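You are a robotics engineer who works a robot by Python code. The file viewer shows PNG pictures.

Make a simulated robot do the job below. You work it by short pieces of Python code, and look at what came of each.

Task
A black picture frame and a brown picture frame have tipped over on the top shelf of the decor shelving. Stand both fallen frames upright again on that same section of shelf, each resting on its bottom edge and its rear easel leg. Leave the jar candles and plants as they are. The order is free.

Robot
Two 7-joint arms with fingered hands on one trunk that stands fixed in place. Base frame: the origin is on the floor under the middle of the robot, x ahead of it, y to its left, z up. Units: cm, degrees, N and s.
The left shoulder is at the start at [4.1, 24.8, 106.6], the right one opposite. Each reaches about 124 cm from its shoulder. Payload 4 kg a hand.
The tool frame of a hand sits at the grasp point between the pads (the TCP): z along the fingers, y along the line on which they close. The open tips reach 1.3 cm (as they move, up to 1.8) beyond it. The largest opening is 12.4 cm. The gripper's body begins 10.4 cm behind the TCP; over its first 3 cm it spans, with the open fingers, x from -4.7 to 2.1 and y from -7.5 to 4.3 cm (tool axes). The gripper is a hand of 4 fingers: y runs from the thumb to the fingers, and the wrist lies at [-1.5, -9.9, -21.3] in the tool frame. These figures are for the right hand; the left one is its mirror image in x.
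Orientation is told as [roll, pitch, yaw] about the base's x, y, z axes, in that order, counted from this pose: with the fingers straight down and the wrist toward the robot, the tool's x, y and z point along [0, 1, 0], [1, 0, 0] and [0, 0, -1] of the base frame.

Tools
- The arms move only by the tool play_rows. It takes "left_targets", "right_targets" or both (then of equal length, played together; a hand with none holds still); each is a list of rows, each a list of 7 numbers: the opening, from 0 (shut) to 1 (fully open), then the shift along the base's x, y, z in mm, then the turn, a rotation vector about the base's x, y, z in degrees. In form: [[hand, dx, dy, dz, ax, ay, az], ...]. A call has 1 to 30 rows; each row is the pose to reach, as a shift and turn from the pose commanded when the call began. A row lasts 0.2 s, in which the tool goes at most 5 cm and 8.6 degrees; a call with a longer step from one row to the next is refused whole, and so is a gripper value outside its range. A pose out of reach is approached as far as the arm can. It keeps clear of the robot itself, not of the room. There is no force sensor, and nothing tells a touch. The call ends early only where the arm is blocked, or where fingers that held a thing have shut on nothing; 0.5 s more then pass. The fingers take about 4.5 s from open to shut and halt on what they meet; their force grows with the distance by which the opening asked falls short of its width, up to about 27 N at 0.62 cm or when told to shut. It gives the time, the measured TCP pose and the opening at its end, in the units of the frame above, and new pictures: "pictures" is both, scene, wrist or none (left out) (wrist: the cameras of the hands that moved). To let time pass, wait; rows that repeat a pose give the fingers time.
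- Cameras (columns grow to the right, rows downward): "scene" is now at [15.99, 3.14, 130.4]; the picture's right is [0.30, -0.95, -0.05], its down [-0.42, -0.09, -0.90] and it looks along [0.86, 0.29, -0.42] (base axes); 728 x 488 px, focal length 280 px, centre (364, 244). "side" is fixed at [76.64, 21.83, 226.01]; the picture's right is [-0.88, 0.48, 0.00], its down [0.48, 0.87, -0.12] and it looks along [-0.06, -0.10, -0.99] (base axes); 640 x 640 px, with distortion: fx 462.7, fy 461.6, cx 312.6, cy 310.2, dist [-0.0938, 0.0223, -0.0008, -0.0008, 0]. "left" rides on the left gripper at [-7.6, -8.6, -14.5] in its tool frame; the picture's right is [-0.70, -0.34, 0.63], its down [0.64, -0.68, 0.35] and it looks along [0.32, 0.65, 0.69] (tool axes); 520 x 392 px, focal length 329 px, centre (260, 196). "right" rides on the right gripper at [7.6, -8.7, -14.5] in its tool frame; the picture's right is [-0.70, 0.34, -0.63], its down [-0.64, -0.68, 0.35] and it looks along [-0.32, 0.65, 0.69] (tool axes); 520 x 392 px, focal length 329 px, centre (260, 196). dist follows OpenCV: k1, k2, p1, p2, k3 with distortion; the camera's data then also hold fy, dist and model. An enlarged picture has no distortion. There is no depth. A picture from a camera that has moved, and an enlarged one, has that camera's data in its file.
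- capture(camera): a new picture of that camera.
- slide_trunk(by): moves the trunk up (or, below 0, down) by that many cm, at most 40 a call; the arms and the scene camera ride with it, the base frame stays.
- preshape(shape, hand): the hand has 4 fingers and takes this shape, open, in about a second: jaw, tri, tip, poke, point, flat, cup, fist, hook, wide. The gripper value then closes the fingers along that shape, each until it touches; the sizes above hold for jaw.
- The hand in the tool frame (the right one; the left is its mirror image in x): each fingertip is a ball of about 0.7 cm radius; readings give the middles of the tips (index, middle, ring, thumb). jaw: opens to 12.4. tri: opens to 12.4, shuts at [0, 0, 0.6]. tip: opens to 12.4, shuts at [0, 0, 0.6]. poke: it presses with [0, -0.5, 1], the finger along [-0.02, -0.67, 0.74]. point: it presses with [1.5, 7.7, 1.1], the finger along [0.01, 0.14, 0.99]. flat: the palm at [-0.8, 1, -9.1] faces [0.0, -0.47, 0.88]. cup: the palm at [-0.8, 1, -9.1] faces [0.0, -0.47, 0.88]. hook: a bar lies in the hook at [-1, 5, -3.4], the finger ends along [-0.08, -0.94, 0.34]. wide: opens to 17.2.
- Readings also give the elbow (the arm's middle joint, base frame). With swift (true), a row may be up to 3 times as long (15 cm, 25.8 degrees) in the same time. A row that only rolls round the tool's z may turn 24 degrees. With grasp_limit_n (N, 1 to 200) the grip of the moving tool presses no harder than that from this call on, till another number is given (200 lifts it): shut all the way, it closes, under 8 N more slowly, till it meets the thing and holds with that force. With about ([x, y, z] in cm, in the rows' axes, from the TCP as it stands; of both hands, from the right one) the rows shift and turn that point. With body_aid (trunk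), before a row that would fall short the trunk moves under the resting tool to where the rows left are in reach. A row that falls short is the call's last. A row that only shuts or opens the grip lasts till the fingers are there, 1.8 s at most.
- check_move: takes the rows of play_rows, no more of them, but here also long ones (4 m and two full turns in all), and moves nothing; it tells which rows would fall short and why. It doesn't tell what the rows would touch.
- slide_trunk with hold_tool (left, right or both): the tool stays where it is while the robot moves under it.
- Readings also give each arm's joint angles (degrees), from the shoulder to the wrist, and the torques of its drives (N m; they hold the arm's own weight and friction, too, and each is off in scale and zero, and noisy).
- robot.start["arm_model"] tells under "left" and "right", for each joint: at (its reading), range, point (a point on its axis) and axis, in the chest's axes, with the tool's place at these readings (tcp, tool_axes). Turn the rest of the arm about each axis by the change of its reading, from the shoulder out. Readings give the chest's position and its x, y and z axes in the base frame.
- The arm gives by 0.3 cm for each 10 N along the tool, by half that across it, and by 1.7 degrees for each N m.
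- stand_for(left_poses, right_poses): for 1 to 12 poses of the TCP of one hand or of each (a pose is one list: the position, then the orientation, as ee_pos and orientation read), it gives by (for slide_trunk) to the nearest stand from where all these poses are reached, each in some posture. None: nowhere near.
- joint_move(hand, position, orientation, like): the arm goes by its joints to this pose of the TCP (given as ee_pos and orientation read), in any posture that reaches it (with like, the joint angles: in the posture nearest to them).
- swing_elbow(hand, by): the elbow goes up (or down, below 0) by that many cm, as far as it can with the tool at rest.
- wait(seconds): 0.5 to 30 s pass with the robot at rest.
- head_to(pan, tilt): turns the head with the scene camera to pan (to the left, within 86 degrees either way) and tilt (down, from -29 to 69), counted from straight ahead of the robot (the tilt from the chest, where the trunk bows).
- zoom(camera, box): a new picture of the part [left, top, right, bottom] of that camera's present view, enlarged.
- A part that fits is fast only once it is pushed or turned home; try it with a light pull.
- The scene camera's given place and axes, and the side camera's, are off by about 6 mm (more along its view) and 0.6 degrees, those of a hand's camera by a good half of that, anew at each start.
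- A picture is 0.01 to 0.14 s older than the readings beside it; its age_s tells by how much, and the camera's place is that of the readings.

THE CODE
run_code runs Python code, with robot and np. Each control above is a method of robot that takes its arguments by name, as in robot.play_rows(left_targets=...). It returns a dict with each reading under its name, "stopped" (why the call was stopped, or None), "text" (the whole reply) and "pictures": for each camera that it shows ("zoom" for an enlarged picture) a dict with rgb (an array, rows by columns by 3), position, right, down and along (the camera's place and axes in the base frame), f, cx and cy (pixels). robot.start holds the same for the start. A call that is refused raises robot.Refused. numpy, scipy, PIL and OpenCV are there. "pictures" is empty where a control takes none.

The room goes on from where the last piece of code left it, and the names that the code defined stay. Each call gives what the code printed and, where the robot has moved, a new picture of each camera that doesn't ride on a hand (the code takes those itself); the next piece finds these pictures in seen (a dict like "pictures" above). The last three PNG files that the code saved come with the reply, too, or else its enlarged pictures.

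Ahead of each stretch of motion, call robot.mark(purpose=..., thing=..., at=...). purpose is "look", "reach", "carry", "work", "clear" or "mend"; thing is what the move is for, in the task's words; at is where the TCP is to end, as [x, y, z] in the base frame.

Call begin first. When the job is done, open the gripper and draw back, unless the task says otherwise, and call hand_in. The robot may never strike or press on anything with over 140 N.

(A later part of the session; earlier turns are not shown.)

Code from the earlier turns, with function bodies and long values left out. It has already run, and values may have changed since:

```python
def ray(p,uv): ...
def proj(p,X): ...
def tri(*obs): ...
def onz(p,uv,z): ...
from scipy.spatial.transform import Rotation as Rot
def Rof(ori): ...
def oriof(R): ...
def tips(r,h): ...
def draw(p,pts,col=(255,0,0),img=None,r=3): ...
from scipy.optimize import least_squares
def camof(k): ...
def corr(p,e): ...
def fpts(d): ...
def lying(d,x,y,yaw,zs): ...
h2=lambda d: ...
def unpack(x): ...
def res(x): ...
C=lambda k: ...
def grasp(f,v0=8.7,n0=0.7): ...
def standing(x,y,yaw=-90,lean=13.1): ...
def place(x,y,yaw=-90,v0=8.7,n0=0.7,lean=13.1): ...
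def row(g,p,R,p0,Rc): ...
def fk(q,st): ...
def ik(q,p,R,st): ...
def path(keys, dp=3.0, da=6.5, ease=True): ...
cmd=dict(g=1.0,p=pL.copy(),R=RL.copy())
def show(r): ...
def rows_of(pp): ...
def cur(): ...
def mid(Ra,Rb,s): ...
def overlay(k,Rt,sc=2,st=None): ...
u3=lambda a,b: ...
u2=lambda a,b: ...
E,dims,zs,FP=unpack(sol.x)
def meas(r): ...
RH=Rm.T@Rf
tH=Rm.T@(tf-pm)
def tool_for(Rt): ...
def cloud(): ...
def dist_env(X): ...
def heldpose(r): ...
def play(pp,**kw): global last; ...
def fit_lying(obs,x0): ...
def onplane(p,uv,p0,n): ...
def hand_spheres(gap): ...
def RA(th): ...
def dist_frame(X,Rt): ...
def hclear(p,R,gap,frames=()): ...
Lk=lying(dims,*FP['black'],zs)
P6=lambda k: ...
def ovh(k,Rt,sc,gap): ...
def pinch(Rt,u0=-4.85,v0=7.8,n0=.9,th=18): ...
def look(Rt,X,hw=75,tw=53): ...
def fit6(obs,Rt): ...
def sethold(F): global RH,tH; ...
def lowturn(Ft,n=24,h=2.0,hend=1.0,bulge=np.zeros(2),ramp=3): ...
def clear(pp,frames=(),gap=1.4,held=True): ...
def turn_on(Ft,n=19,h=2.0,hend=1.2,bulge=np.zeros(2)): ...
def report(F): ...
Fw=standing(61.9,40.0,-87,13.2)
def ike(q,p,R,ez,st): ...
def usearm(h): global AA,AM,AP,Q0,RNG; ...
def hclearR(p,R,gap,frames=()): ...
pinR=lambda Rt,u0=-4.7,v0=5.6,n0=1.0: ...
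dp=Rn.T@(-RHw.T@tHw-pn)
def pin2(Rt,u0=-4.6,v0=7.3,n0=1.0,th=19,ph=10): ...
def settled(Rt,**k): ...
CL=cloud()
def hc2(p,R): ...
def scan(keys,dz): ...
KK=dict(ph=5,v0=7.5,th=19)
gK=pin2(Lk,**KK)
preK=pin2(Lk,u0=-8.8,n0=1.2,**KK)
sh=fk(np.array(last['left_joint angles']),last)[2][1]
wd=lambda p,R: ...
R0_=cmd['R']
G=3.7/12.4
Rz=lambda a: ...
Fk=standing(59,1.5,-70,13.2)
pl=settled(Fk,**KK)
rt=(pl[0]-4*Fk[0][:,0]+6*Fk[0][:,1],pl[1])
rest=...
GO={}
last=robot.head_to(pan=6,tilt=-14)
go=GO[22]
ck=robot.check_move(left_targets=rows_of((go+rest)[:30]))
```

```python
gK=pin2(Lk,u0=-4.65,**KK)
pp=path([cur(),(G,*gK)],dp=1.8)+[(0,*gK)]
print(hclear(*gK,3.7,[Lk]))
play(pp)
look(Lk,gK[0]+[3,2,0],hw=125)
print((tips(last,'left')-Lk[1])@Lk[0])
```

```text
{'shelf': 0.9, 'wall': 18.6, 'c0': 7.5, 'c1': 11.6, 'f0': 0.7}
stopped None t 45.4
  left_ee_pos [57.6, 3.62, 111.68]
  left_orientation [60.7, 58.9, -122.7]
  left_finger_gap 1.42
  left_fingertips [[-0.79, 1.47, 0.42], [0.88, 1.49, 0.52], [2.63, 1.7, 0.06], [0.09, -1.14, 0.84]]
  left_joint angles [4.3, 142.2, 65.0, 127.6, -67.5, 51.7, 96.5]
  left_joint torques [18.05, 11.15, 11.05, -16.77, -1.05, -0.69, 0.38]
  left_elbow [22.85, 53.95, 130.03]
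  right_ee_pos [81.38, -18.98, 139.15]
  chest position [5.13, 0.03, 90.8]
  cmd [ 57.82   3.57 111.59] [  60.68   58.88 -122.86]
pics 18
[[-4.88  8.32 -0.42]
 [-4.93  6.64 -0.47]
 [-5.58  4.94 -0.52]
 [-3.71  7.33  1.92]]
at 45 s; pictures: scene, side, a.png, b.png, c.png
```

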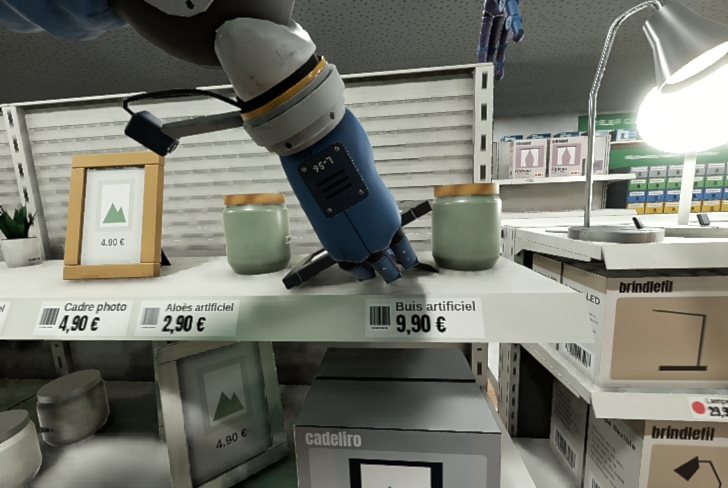

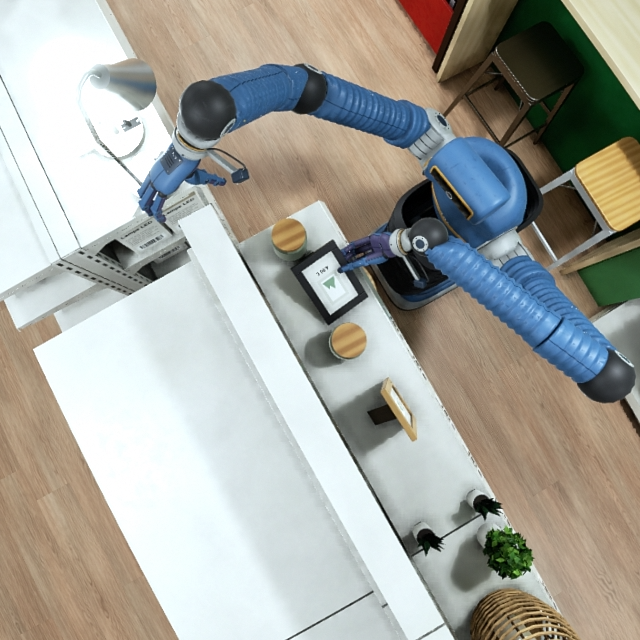

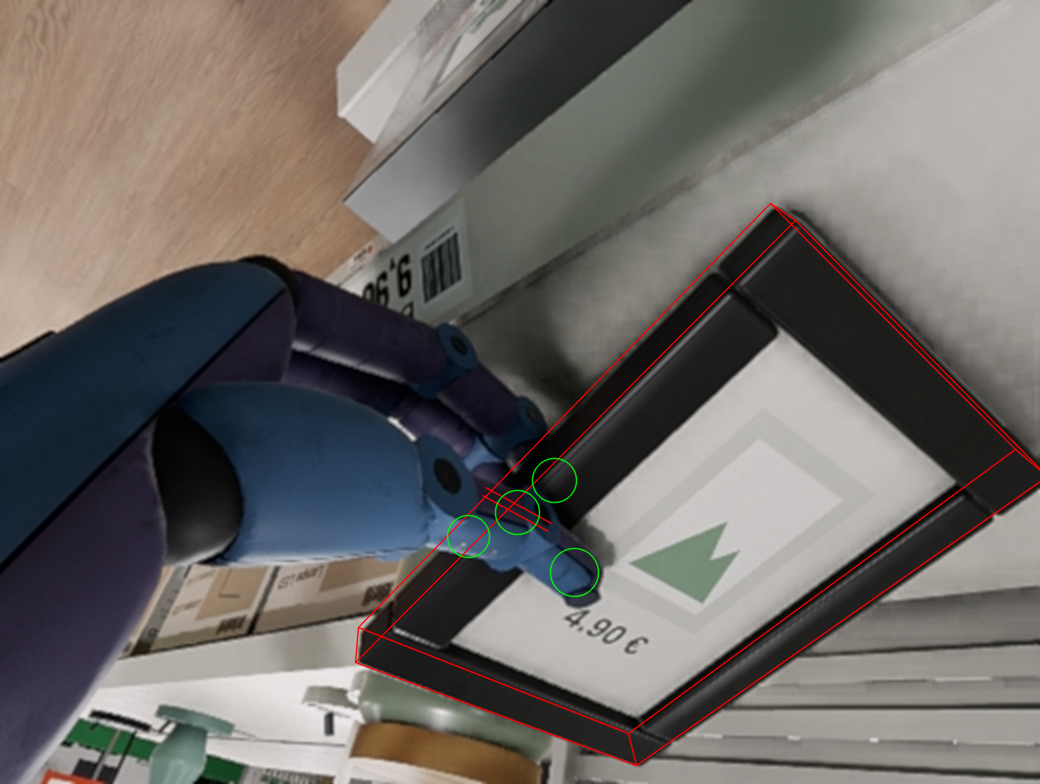

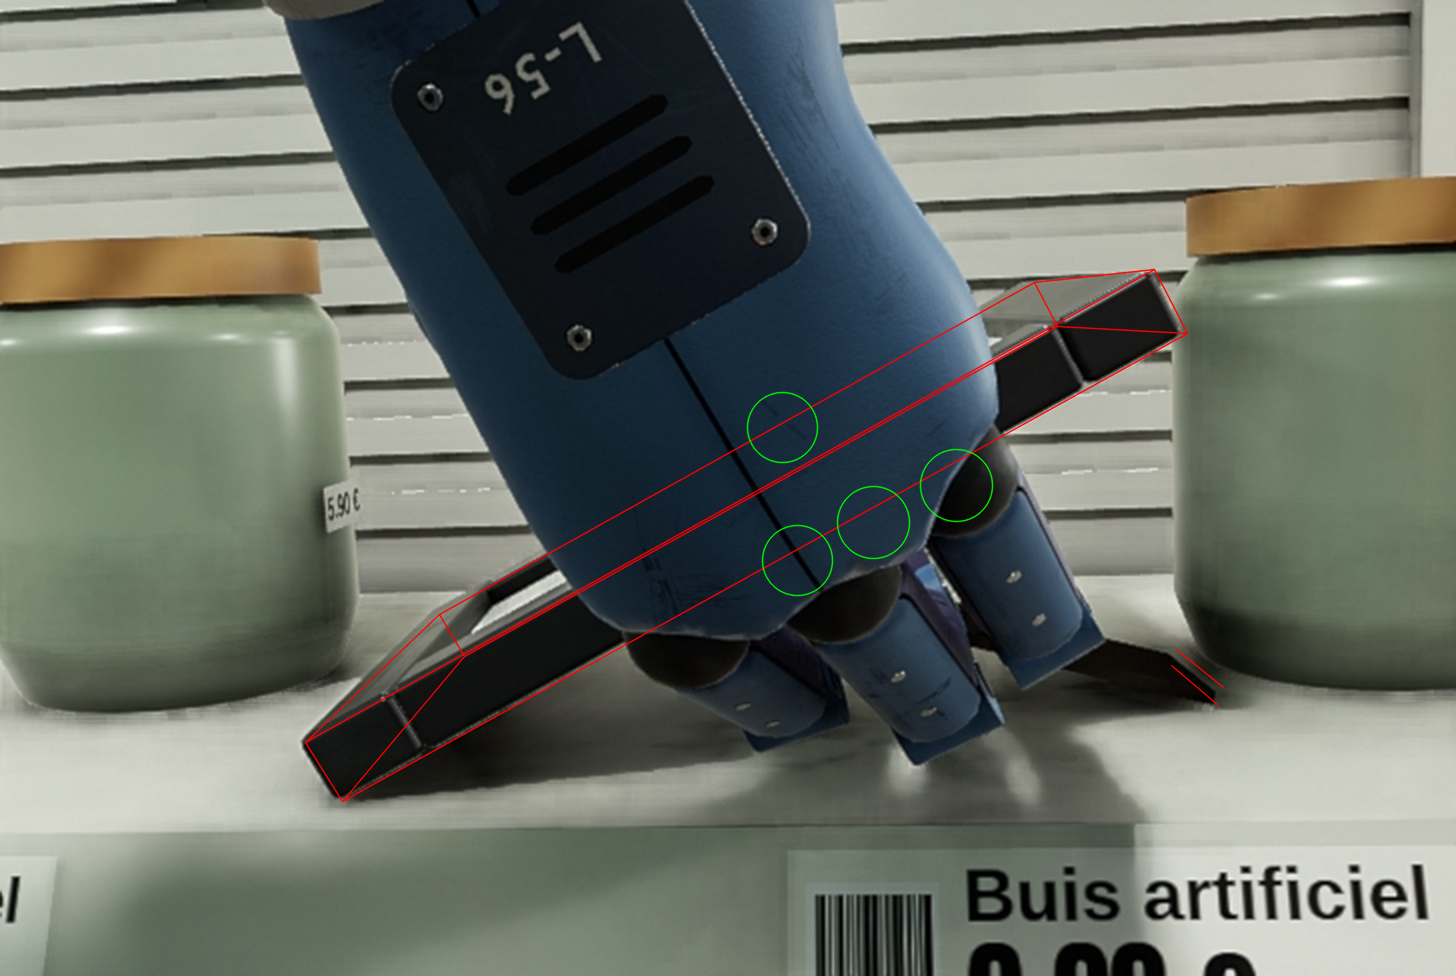

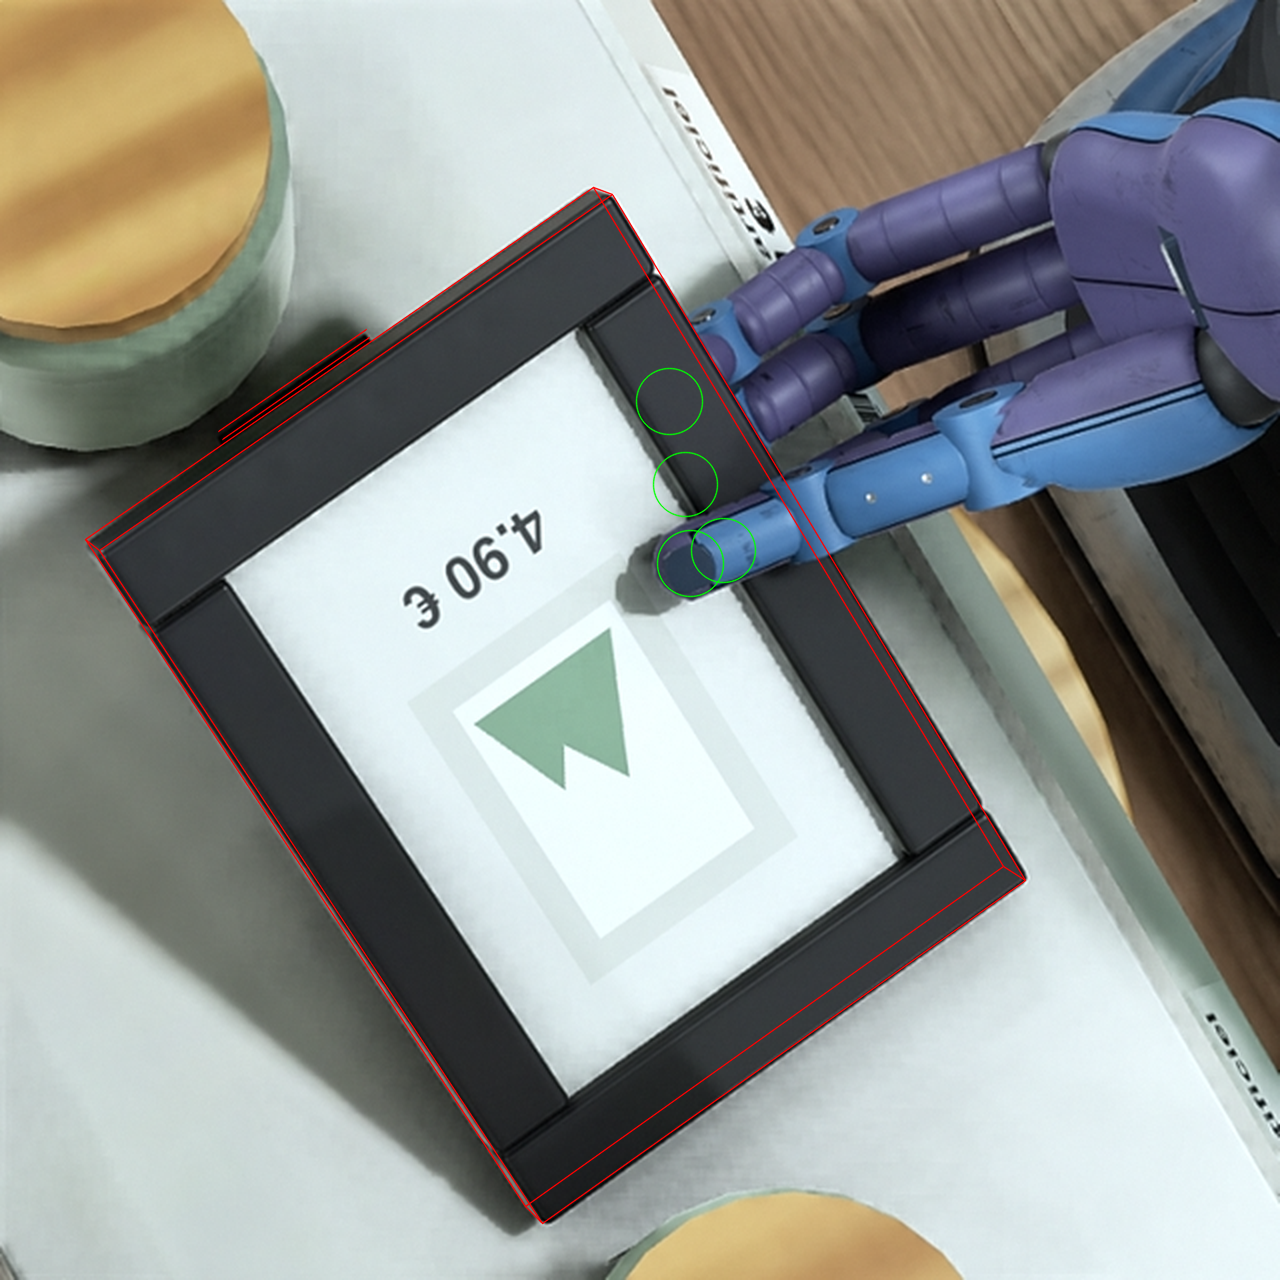

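```python
sethold((Lk[0],Lk[1]+[0,.08,0]));H0=(RH.copy(),tH.copy())
dR2=Rot.from_rotvec([-4.0,-1.0,5.8],degrees=True).as_matrix()
H1=(dR2.T@RH,dR2.T@(tH-dp));RH,tH=H1
Fk=standing(59.5,1.8,-70,13.2);pl=tool_for(Fk);rt=(pl[0]-4*Fk[0][:,0]+6*Fk[0][:,1],pl[1])
print(pl[0],wd(*pl),hclear(*pl,3.8),min(hc2(pl[0]+(rt[0]-pl[0])*s,pl[1]) for s in np.linspace(0,1,6)))
def optpath(pe,Re,n,ramp,HYP,want0):
    w=np.ones(n);w[:ramp+1]=np.linspace(0,1,ramp+2)[:-1]**1.5+.02;w[-4:]=[.75,.5,.3,.1];S_=np.minimum(np.cumsum(w)/w.sum(),1)
    Rs=[mid(cmd['R'],Re,s) for s in S_];pa=cmd['p']
    Xs=[np.vstack([(CL@h[0].T+h[1])@R.T for h in HYP]) for R in Rs]
    wc=np.interp(np.arange(n),[0,5,n-4,n-1],[want0,3.2,3.2,2]);ws=np.interp(np.arange(n),[0,3,n-5,n-1],[want0,3,3,1])
    def f(x):
        P=np.vstack([x.reshape(-1,3),pe]);A=np.vstack([pa,pa,P,pe]);r=list((np.diff(A,2,axis=0)*2).ravel())+list((np.diff(A,axis=0)*.4).ravel())
        for i in range(n):
            d=dist_env(Xs[i]+P[i]);com=Rs[i]@(HYP[0][0]@[0,8.8,.4]+HYP[0][1])+P[i]
            r+=[3*max(0,wc[i]-d[k].min()) for k in('c0','c1')]+[3*max(0,ws[i]-(Xs[i][:,2].min()+P[i][2]-zs)),3*max(0,59.5-com[0]),3*max(0,40.5-wd(P[i],Rs[i]))]
        return r
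    x0=np.array([pa+(pe-pa)*s+[-2*np.sin(np.pi*s),0,6*np.sin(np.pi*s)] for s in np.arange(1,n)/n])
    P=np.vstack([least_squares(f,x0.ravel(),max_nfev=40).x.reshape(-1,3),pe])
    return [(0,p,R) for p,R in zip(P,Rs)]
pp=optpath(pl[0]+[0,0,1.3],pl[1],27,4,[H0,H1],.5)
clear(pp,[Fw]);print(robot.check_move(left_targets=rows_of(pp+[(0,*pl),(0,*rt)]))['text'])
```

```text
[ 58.53   6.34 113.71] 40.08558650626335 {'shelf': 3.7, 'wall': 16.6, 'c0': 10.7, 'c1': 3.2} 1.0302605232291087
[ 56.7   4.  113.4] {'shelf': 0.8, 'wall': 9.9, 'c0': 0.1, 'c1': 1.2} {'shelf': 3.4, 'wall': 20.0, 'c0': 8.7, 'c1': 12.3, 'f0': 22.9} com [ 61.3   5.3 112.4] wd 43.8
[ 55.5   4.2 116.3] {'shelf': 3.8, 'wall': 11.2, 'c0': 0.6, 'c1': 1.1} {'shelf': 6.6, 'wall': 21.3, 'c0': 9.7, 'c1': 12.8, 'f0': 24.3} com [ 60.    5.4 115.3] wd 44.1
[ 54.6   4.1 119.6] {'shelf': 7.3, 'wall': 12.1, 'c0': 1.1, 'c1': 1.3} {'shelf': 9.9, 'wall': 22.1, 'c0': 10.6, 'c1': 13.9, 'f0': 25.7} com [ 59.2   5.3 118.7] wd 45.4
[ 54.4   4.2 122.8] {'shelf': 10.7, 'wall': 12.5, 'c0': 1.8, 'c1': 2.0} {'shelf': 12.7, 'wall': 22.3, 'c0': 11.9, 'c1': 14.7, 'f0': 26.6} com [ 59.    5.3 122. ] wd 46.9
[ 54.5   4.4 125.1] {'shelf': 13.4, 'wall': 12.8, 'c0': 3.6, 'c1': 4.4} {'shelf': 14.7, 'wall': 22.3, 'c0': 13.1, 'c1': 15.2, 'f0': 27.3} com [ 59.1   5.4 124.6] wd 48.1
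[ 54.5   4.6 126.8] {'shelf': 14.8, 'wall': 12.3, 'c0': 4.9, 'c1': 6.9} {'shelf': 15.9, 'wall': 22.3, 'c0': 14.0, 'c1': 15.6, 'f0': 28.0} com [ 59.2   5.5 126.5] wd 48.6
[ 54.6   4.9 127.8] {'shelf': 15.4, 'wall': 11.7, 'c0': 5.8, 'c1': 8.7} {'shelf': 16.6, 'wall': 22.3, 'c0': 14.7, 'c1': 15.6, 'f0': 28.7} com [ 59.3   5.6 127.9] wd 48.8
[ 54.7   5.3 128.5] {'shelf': 15.6, 'wall': 11.3, 'c0': 6.2, 'c1': 10.0} {'shelf': 16.9, 'wall': 22.3, 'c0': 15.2, 'c1': 15.4, 'f0': 28.5} com [ 59.4   5.8 128.8] wd 48.5
[ 54.7   5.7 128.7] {'shelf': 15.4, 'wall': 10.9, 'c0': 6.4, 'c1': 10.9} {'shelf': 16.9, 'wall': 22.3, 'c0': 15.5, 'c1': 15.1, 'f0': 27.8} com [ 59.5   5.9 129.3] wd 48.0
[ 54.8   6.  128.6] {'shelf': 14.9, 'wall': 10.6, 'c0': 6.4, 'c1': 11.5} {'shelf': 16.7, 'wall': 22.2, 'c0': 15.6, 'c1': 14.6, 'f0': 27.0} com [ 59.5   6.  129.5] wd 47.2
[ 54.9   6.4 128.3] {'shelf': 14.3, 'wall': 10.4, 'c0': 6.3, 'c1': 11.8} {'shelf': 16.3, 'wall': 22.0, 'c0': 15.7, 'c1': 14.0, 'f0': 26.1} com [ 59.5   6.2 129.4] wd 46.2
[ 54.9   6.8 127.8] {'shelf': 13.5, 'wall': 10.3, 'c0': 6.2, 'c1': 11.9} {'shelf': 15.6, 'wall': 21.8, 'c0': 15.6, 'c1': 13.2, 'f0': 25.2} com [ 59.5   6.3 129.1] wd 45.1
[ 55.    7.2 127.2] {'shelf': 12.5, 'wall': 10.3, 'c0': 6.1, 'c1': 11.9} {'shelf': 14.7, 'wall': 21.7, 'c0': 15.5, 'c1': 12.4, 'f0': 24.3} com [ 59.5   6.4 128.6] wd 43.9
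[ 55.1   7.6 126.4] {'shelf': 11.6, 'wall': 10.3, 'c0': 6.2, 'c1': 11.8} {'shelf': 13.8, 'wall': 21.5, 'c0': 15.4, 'c1': 11.4, 'f0': 23.4} com [ 59.5   6.5 127.9] wd 42.6
[ 55.2   8.  125.5] {'shelf': 10.5, 'wall': 10.4, 'c0': 6.4, 'c1': 11.4} {'shelf': 12.8, 'wall': 21.3, 'c0': 15.4, 'c1': 10.4, 'f0': 22.5} com [ 59.5   6.5 127.1] wd 41.3
[ 55.4   8.3 124.6] {'shelf': 9.5, 'wall': 10.6, 'c0': 6.9, 'c1': 10.6} {'shelf': 11.8, 'wall': 21.1, 'c0': 15.3, 'c1': 9.3, 'f0': 21.7} com [ 59.5   6.6 126.2] wd 40.1
[ 55.5   8.6 123.5] {'shelf': 8.4, 'wall': 10.8, 'c0': 5.7, 'c1': 9.8} {'shelf': 10.9, 'wall': 20.9, 'c0': 15.3, 'c1': 8.3, 'f0': 21.0} com [ 59.5   6.5 125.2] wd 38.9
[ 55.7   8.8 122.5] {'shelf': 7.4, 'wall': 11.1, 'c0': 4.4, 'c1': 9.2} {'shelf': 10.0, 'wall': 20.6, 'c0': 15.3, 'c1': 7.4, 'f0': 20.2} com [ 59.5   6.4 124.2] wd 37.9
[ 55.9   8.9 121.4] {'shelf': 6.4, 'wall': 11.4, 'c0': 3.6, 'c1': 8.7} {'shelf': 9.2, 'wall': 20.3, 'c0': 15.2, 'c1': 6.5, 'f0': 19.5} com [ 59.6   6.3 123.1] wd 36.9
[ 56.2   9.  120.4] {'shelf': 5.4, 'wall': 11.7, 'c0': 3.6, 'c1': 8.4} {'shelf': 8.4, 'wall': 20.0, 'c0': 14.8, 'c1': 5.8, 'f0': 18.9} com [ 59.6   6.  122. ] wd 36.2
[ 56.5   8.9 119.3] {'shelf': 4.6, 'wall': 12.1, 'c0': 3.7, 'c1': 8.1} {'shelf': 7.7, 'wall': 19.7, 'c0': 14.4, 'c1': 5.1, 'f0': 18.4} com [ 59.7   5.7 120.9] wd 35.6
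[ 56.8   8.8 118.3] {'shelf': 3.8, 'wall': 12.5, 'c0': 3.8, 'c1': 7.7} {'shelf': 7.1, 'wall': 19.4, 'c0': 13.9, 'c1': 4.5, 'f0': 17.9} com [ 59.8   5.3 119.7] wd 35.2
[ 57.1   8.5 117.4] {'shelf': 3.1, 'wall': 12.1, 'c0': 3.7, 'c1': 7.4} {'shelf': 6.6, 'wall': 19.0, 'c0': 13.5, 'c1': 4.0, 'f0': 17.7} com [ 60.    4.9 118.7] wd 35.1
[ 57.5   8.2 116.6] {'shelf': 2.5, 'wall': 11.6, 'c0': 3.5, 'c1': 7.5} {'shelf': 6.2, 'wall': 18.5, 'c0': 13.0, 'c1': 3.7, 'f0': 17.5} com [ 60.2   4.3 117.7] wd 35.1
[ 57.8   7.7 115.9] {'shelf': 2.0, 'wall': 11.2, 'c0': 3.0, 'c1': 7.7} {'shelf': 5.7, 'wall': 18.1, 'c0': 12.4, 'c1': 3.6, 'f0': 17.6} com [ 60.4   3.8 116.9] wd 35.2
[ 58.2   7.1 115.3] {'shelf': 1.6, 'wall': 10.8, 'c0': 2.3, 'c1': 8.0} {'shelf': 5.3, 'wall': 17.6, 'c0': 11.7, 'c1': 3.7, 'f0': 17.8} com [ 60.7   3.1 116.3] wd 35.5
[ 58.5   6.3 115. ] {'shelf': 1.3, 'wall': 10.4, 'c0': 1.5, 'c1': 8.5} {'shelf': 5.1, 'wall': 17.3, 'c0': 11.0, 'c1': 4.0, 'f0': 18.3} com [ 61.    2.4 115.9] wd 35.9
every row is in reach
left fingertips at the last pose, as now bent (base frame): [[59.9, 11.2, 120.1], [59.7, 11.3, 118.5], [59.2, 11.9, 116.9], [58.1, 9.3, 119.4]]
at 45 s; pictures: scene, side
```

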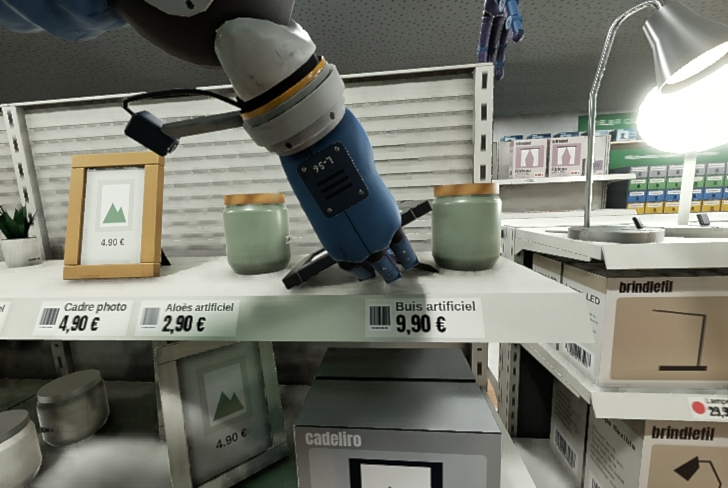

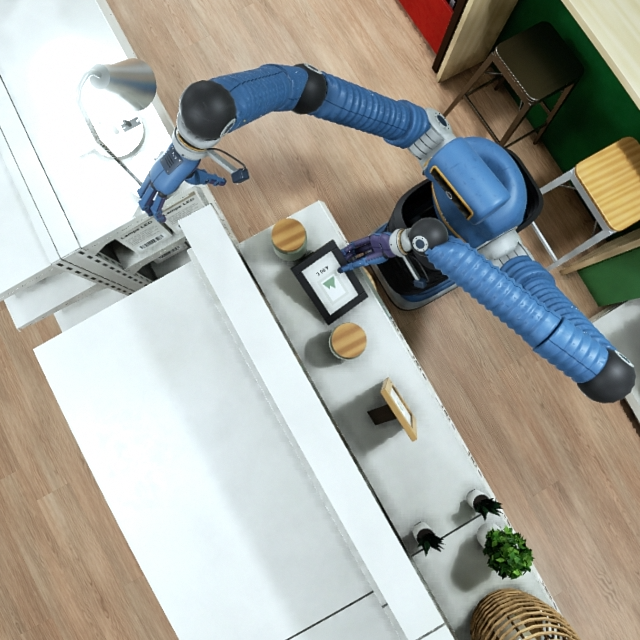

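```python
HX,HR=hand_spheres(3.5);cands=[]
for yaw in(-60,-64,-68,-72,-76):
    for x in np.arange(58,62.1,.5):
        for y in np.arange(1,4.1,.5):
            Ft=standing(x,y,yaw,13.2);p,R=tool_for(Ft);X=CL@Ft[0].T+Ft[1];d=dist_env(X)
            pr=p-3.6*Ft[0][:,0]+8*Ft[0][:,1]
            hc=min(hc2(p+(pr-p)*s,R) for s in np.linspace(0,1,7))
            cands.append((min(d['c0'].min(),hc,wd(p,R)-38,X[:,0].min()-53),x,y,yaw,d['c0'].min(),hc,wd(p,R),X[:,0].min()))
cands.sort(reverse=True);print(np.array(cands[:6]))
Fk=standing(*cands[0][1:4],13.2);pl=tool_for(Fk);rt=(pl[0]-3.6*Fk[0][:,0]+8*Fk[0][:,1],pl[1])
def optpath(pe,Re,n,ramp,HYP,want0):
    w=np.ones(n);w[:ramp+1]=np.linspace(0,1,ramp+2)[:-1]**1.5+.02;w[-4:]=[.75,.5,.3,.1];S_=np.minimum(np.cumsum(w)/w.sum(),1)
    Rs=[mid(cmd['R'],Re,s) for s in S_];pa=cmd['p']
    Xs=[np.vstack([(CL@h[0].T+h[1])@R.T for h in HYP]) for R in Rs]
    wc=np.interp(np.arange(n),[0,4,9,n-4,n-1],[want0,1.2,2.6,2.6,1.8]);ws=np.interp(np.arange(n),[0,3,n-5,n-1],[.5,3,3,1])
    def f(x):
        P=np.vstack([x.reshape(-1,3),pe]);A=np.vstack([pa,pa,P,pe]);r=list((np.diff(A,2,axis=0)*3).ravel())+list((np.diff(A,axis=0)*.8).ravel())
        for i in range(n):
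            d=dist_env(Xs[i]+P[i]);com=Rs[i]@(HYP[0][0]@[0,8.8,.4]+HYP[0][1])+P[i]
            r+=[4*max(0,wc[i]-d[k].min()) for k in('c0','c1')]+[3*max(0,ws[i]-(Xs[i][:,2].min()+P[i][2]-zs)),3*max(0,59-com[0]),3*max(0,40-wd(P[i],Rs[i]))]
        return r
    x0=np.array([pa+(pe-pa)*s+[-2*np.sin(np.pi*s),0,5*np.sin(np.pi*s)] for s in np.arange(1,n)/n])
    P=np.vstack([least_squares(f,x0.ravel(),max_nfev=30).x.reshape(-1,3),pe])
    return [(0,p,R) for p,R in zip(P,Rs)]
def clear(pp,HYP,frames=()):
    for g,p,R in pp:
        X=np.vstack([(CL@h[0].T+h[1])@R.T+p for h in HYP])
        print(p.round(1),{k:round(float(v.min()),1) for k,v in dist_env(X).items()},'hand',min(hclear(p,R,1.4,frames).values()),'com',(R@(RH@[0,8.8,.4]+tH)+p).round(1),'wd',wd(p,R).round(1))
pp=optpath(pl[0]+[0,0,1.3],pl[1],27,3,[H0,H1],.1)
clear(pp,[H0,H1],[Fw]);print(robot.check_move(left_targets=rows_of(pp+[(0,*pl),(0,*rt)]))['text'])
```

```text
[[  1.98  60.5    3.   -60.     2.21   1.98  40.14  56.16]
 [  1.95  60.     2.5  -60.     2.03   2.61  39.95  55.66]
 [  1.8   60.5    3.5  -60.     2.66   1.8   39.99  56.16]
 [  1.79  60.     3.   -60.     2.46   2.41  39.79  55.66]
 [  1.78  60.5    2.5  -60.     1.78   2.19  40.29  56.16]
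 [  1.78  59.5    2.   -60.     1.85   3.26  39.78  55.16]]
[ 57.4   4.  112.5] {'shelf': -0.1, 'wall': 9.0, 'c0': -0.1, 'c1': 1.1} hand 2.4 com [ 61.9   5.2 111.5] wd 51.2
[ 56.7   4.2 113.6] {'shelf': 1.1, 'wall': 9.7, 'c0': 0.3, 'c1': 0.8} hand 3.6 com [ 61.3   5.5 112.6] wd 51.4
[ 56.    4.3 114.5] {'shelf': 2.2, 'wall': 10.5, 'c0': 0.6, 'c1': 0.7} hand 4.5 com [ 60.6   5.5 113.6] wd 51.6
[ 55.4   4.2 115.3] {'shelf': 3.0, 'wall': 11.4, 'c0': 0.8, 'c1': 0.8} hand 5.3 com [ 60.    5.3 114.6] wd 51.7
[ 54.9   4.1 116.1] {'shelf': 3.2, 'wall': 12.0, 'c0': 1.2, 'c1': 1.1} hand 5.8 com [ 59.6   5.1 115.6] wd 51.8
[ 54.5   4.1 116.7] {'shelf': 3.4, 'wall': 12.0, 'c0': 1.6, 'c1': 1.4} hand 6.3 com [ 59.2   5.  116.5] wd 51.7
[ 54.3   4.3 117.3] {'shelf': 3.5, 'wall': 11.8, 'c0': 2.1, 'c1': 1.8} hand 6.6 com [ 59.    5.  117.4] wd 51.6
[ 54.1   4.7 117.8] {'shelf': 3.7, 'wall': 11.7, 'c0': 2.4, 'c1': 2.1} hand 6.9 com [ 58.9   5.2 118.1] wd 51.3
[ 54.    5.1 118.3] {'shelf': 3.8, 'wall': 11.6, 'c0': 2.5, 'c1': 2.8} hand 7.2 com [ 58.8   5.5 118.8] wd 51.0
[ 54.    5.6 118.7] {'shelf': 3.9, 'wall': 11.4, 'c0': 2.6, 'c1': 3.6} hand 7.4 com [ 58.7   5.8 119.4] wd 50.6
[ 54.    6.2 119. ] {'shelf': 4.0, 'wall': 11.3, 'c0': 2.6, 'c1': 4.5} hand 7.5 com [ 58.7   6.1 119.9] wd 50.0
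[ 54.    6.7 119.2] {'shelf': 4.0, 'wall': 11.2, 'c0': 2.6, 'c1': 5.3} hand 7.7 com [ 58.7   6.4 120.3] wd 49.5
[ 54.1   7.2 119.4] {'shelf': 4.1, 'wall': 11.2, 'c0': 2.6, 'c1': 6.1} hand 7.7 com [ 58.7   6.6 120.6] wd 48.8
[ 54.3   7.6 119.5] {'shelf': 4.1, 'wall': 11.1, 'c0': 2.6, 'c1': 6.7} hand 7.5 com [ 58.8   6.7 120.8] wd 48.2
[ 54.5   7.9 119.5] {'shelf': 4.1, 'wall': 11.0, 'c0': 2.6, 'c1': 7.3} hand 7.4 com [ 58.9   6.8 120.9] wd 47.5
[ 54.8   8.1 119.4] {'shelf': 4.0, 'wall': 11.0, 'c0': 2.6, 'c1': 7.8} hand 7.2 com [ 59.1   6.7 120.9] wd 46.8
[ 55.1   8.3 119.3] {'shelf': 3.9, 'wall': 11.0, 'c0': 2.6, 'c1': 8.0} hand 7.0 com [ 59.3   6.6 120.8] wd 46.1
[ 55.5   8.3 119.1] {'shelf': 3.8, 'wall': 11.0, 'c0': 2.6, 'c1': 8.1} hand 6.8 com [ 59.6   6.4 120.6] wd 45.5
[ 55.9   8.3 118.8] {'shelf': 3.6, 'wall': 11.0, 'c0': 2.6, 'c1': 7.5} hand 6.8 com [ 59.9   6.1 120.4] wd 44.8
[ 56.3   8.3 118.5] {'shelf': 3.4, 'wall': 11.0, 'c0': 2.6, 'c1': 6.9} hand 6.7 com [ 60.1   5.9 120. ] wd 44.2
[ 56.7   8.2 118.2] {'shelf': 3.3, 'wall': 11.0, 'c0': 2.6, 'c1': 6.4} hand 6.0 com [ 60.4   5.5 119.6] wd 43.5
[ 57.1   8.1 117.7] {'shelf': 3.1, 'wall': 11.2, 'c0': 2.6, 'c1': 6.0} hand 5.4 com [ 60.7   5.2 119. ] wd 42.9
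[ 57.6   8.  117.2] {'shelf': 2.9, 'wall': 10.5, 'c0': 2.6, 'c1': 5.7} hand 4.8 com [ 61.    4.8 118.4] wd 42.3
[ 58.    7.8 116.6] {'shelf': 2.5, 'wall': 10.0, 'c0': 2.6, 'c1': 5.6} hand 4.3 com [ 61.2   4.5 117.7] wd 41.8
[ 58.3   7.6 115.9] {'shelf': 2.0, 'wall': 9.5, 'c0': 2.5, 'c1': 5.7} hand 4.1 com [ 61.5   4.2 116.9] wd 41.4
[ 58.6   7.4 115.4] {'shelf': 1.6, 'wall': 9.1, 'c0': 2.3, 'c1': 5.8} hand 3.9 com [ 61.8   3.9 116.3] wd 41.1
[ 58.8   7.3 115. ] {'shelf': 1.2, 'wall': 9.0, 'c0': 2.2, 'c1': 5.9} hand 3.8 com [ 61.9   3.8 115.9] wd 41.0
every row is in reach
left fingertips at the last pose, as now bent (base frame): [[59.9, 12.2, 122.1], [59.6, 12.3, 120.4], [59.1, 12.8, 118.8], [58.4, 10.0, 121.4]]
at 45 s; pictures: scene, side
```

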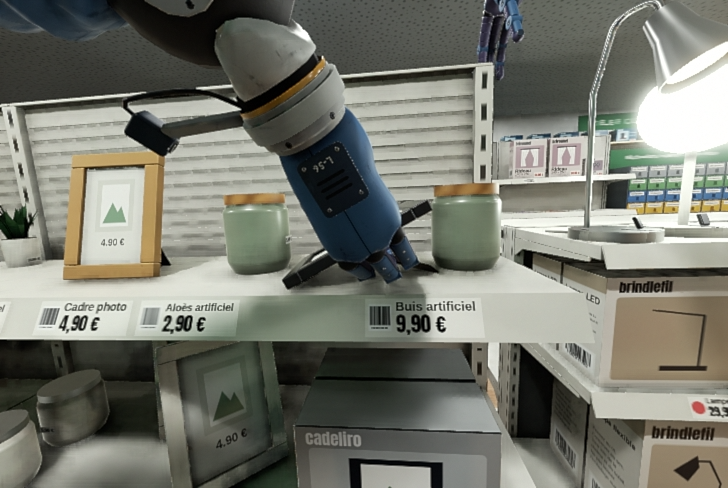

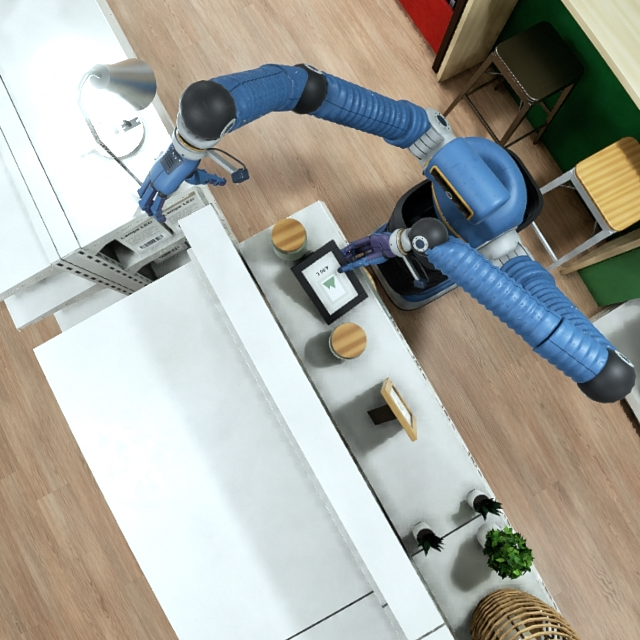

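```python
robot.mark(purpose='carry',thing='black picture frame',at=[float(v) for v in pl[0]])
play(pp[:4])
look(heldpose(last),cmd['p']+[3,2,0],hw=130)
```

```text
stopped None t 46.7
  left_ee_pos [55.28, 4.1, 115.32]
  left_orientation [58.4, 65.0, -127.3]
  left_finger_gap 1.36
  left_fingertips [[-0.7, 1.52, 0.52], [0.88, 1.49, 0.52], [2.54, 1.53, 0.02], [0.03, -1.01, 0.74]]
  left_joint angles [7.3, 141.7, 67.1, 126.4, -63.8, 57.0, 89.2]
  left_joint torques [17.56, 10.57, 11.76, -19.79, -1.49, -0.8, 0.07]
  left_elbow [20.23, 54.28, 130.66]
  right_ee_pos [81.38, -18.99, 139.16]
  chest position [5.13, 0.02, 90.8]
  cmd [ 55.4    4.19 115.34] [  58.3    65.09 -127.33]
pics 19
at 47 s; pictures: scene, side, a.png, b.png, c.png
```

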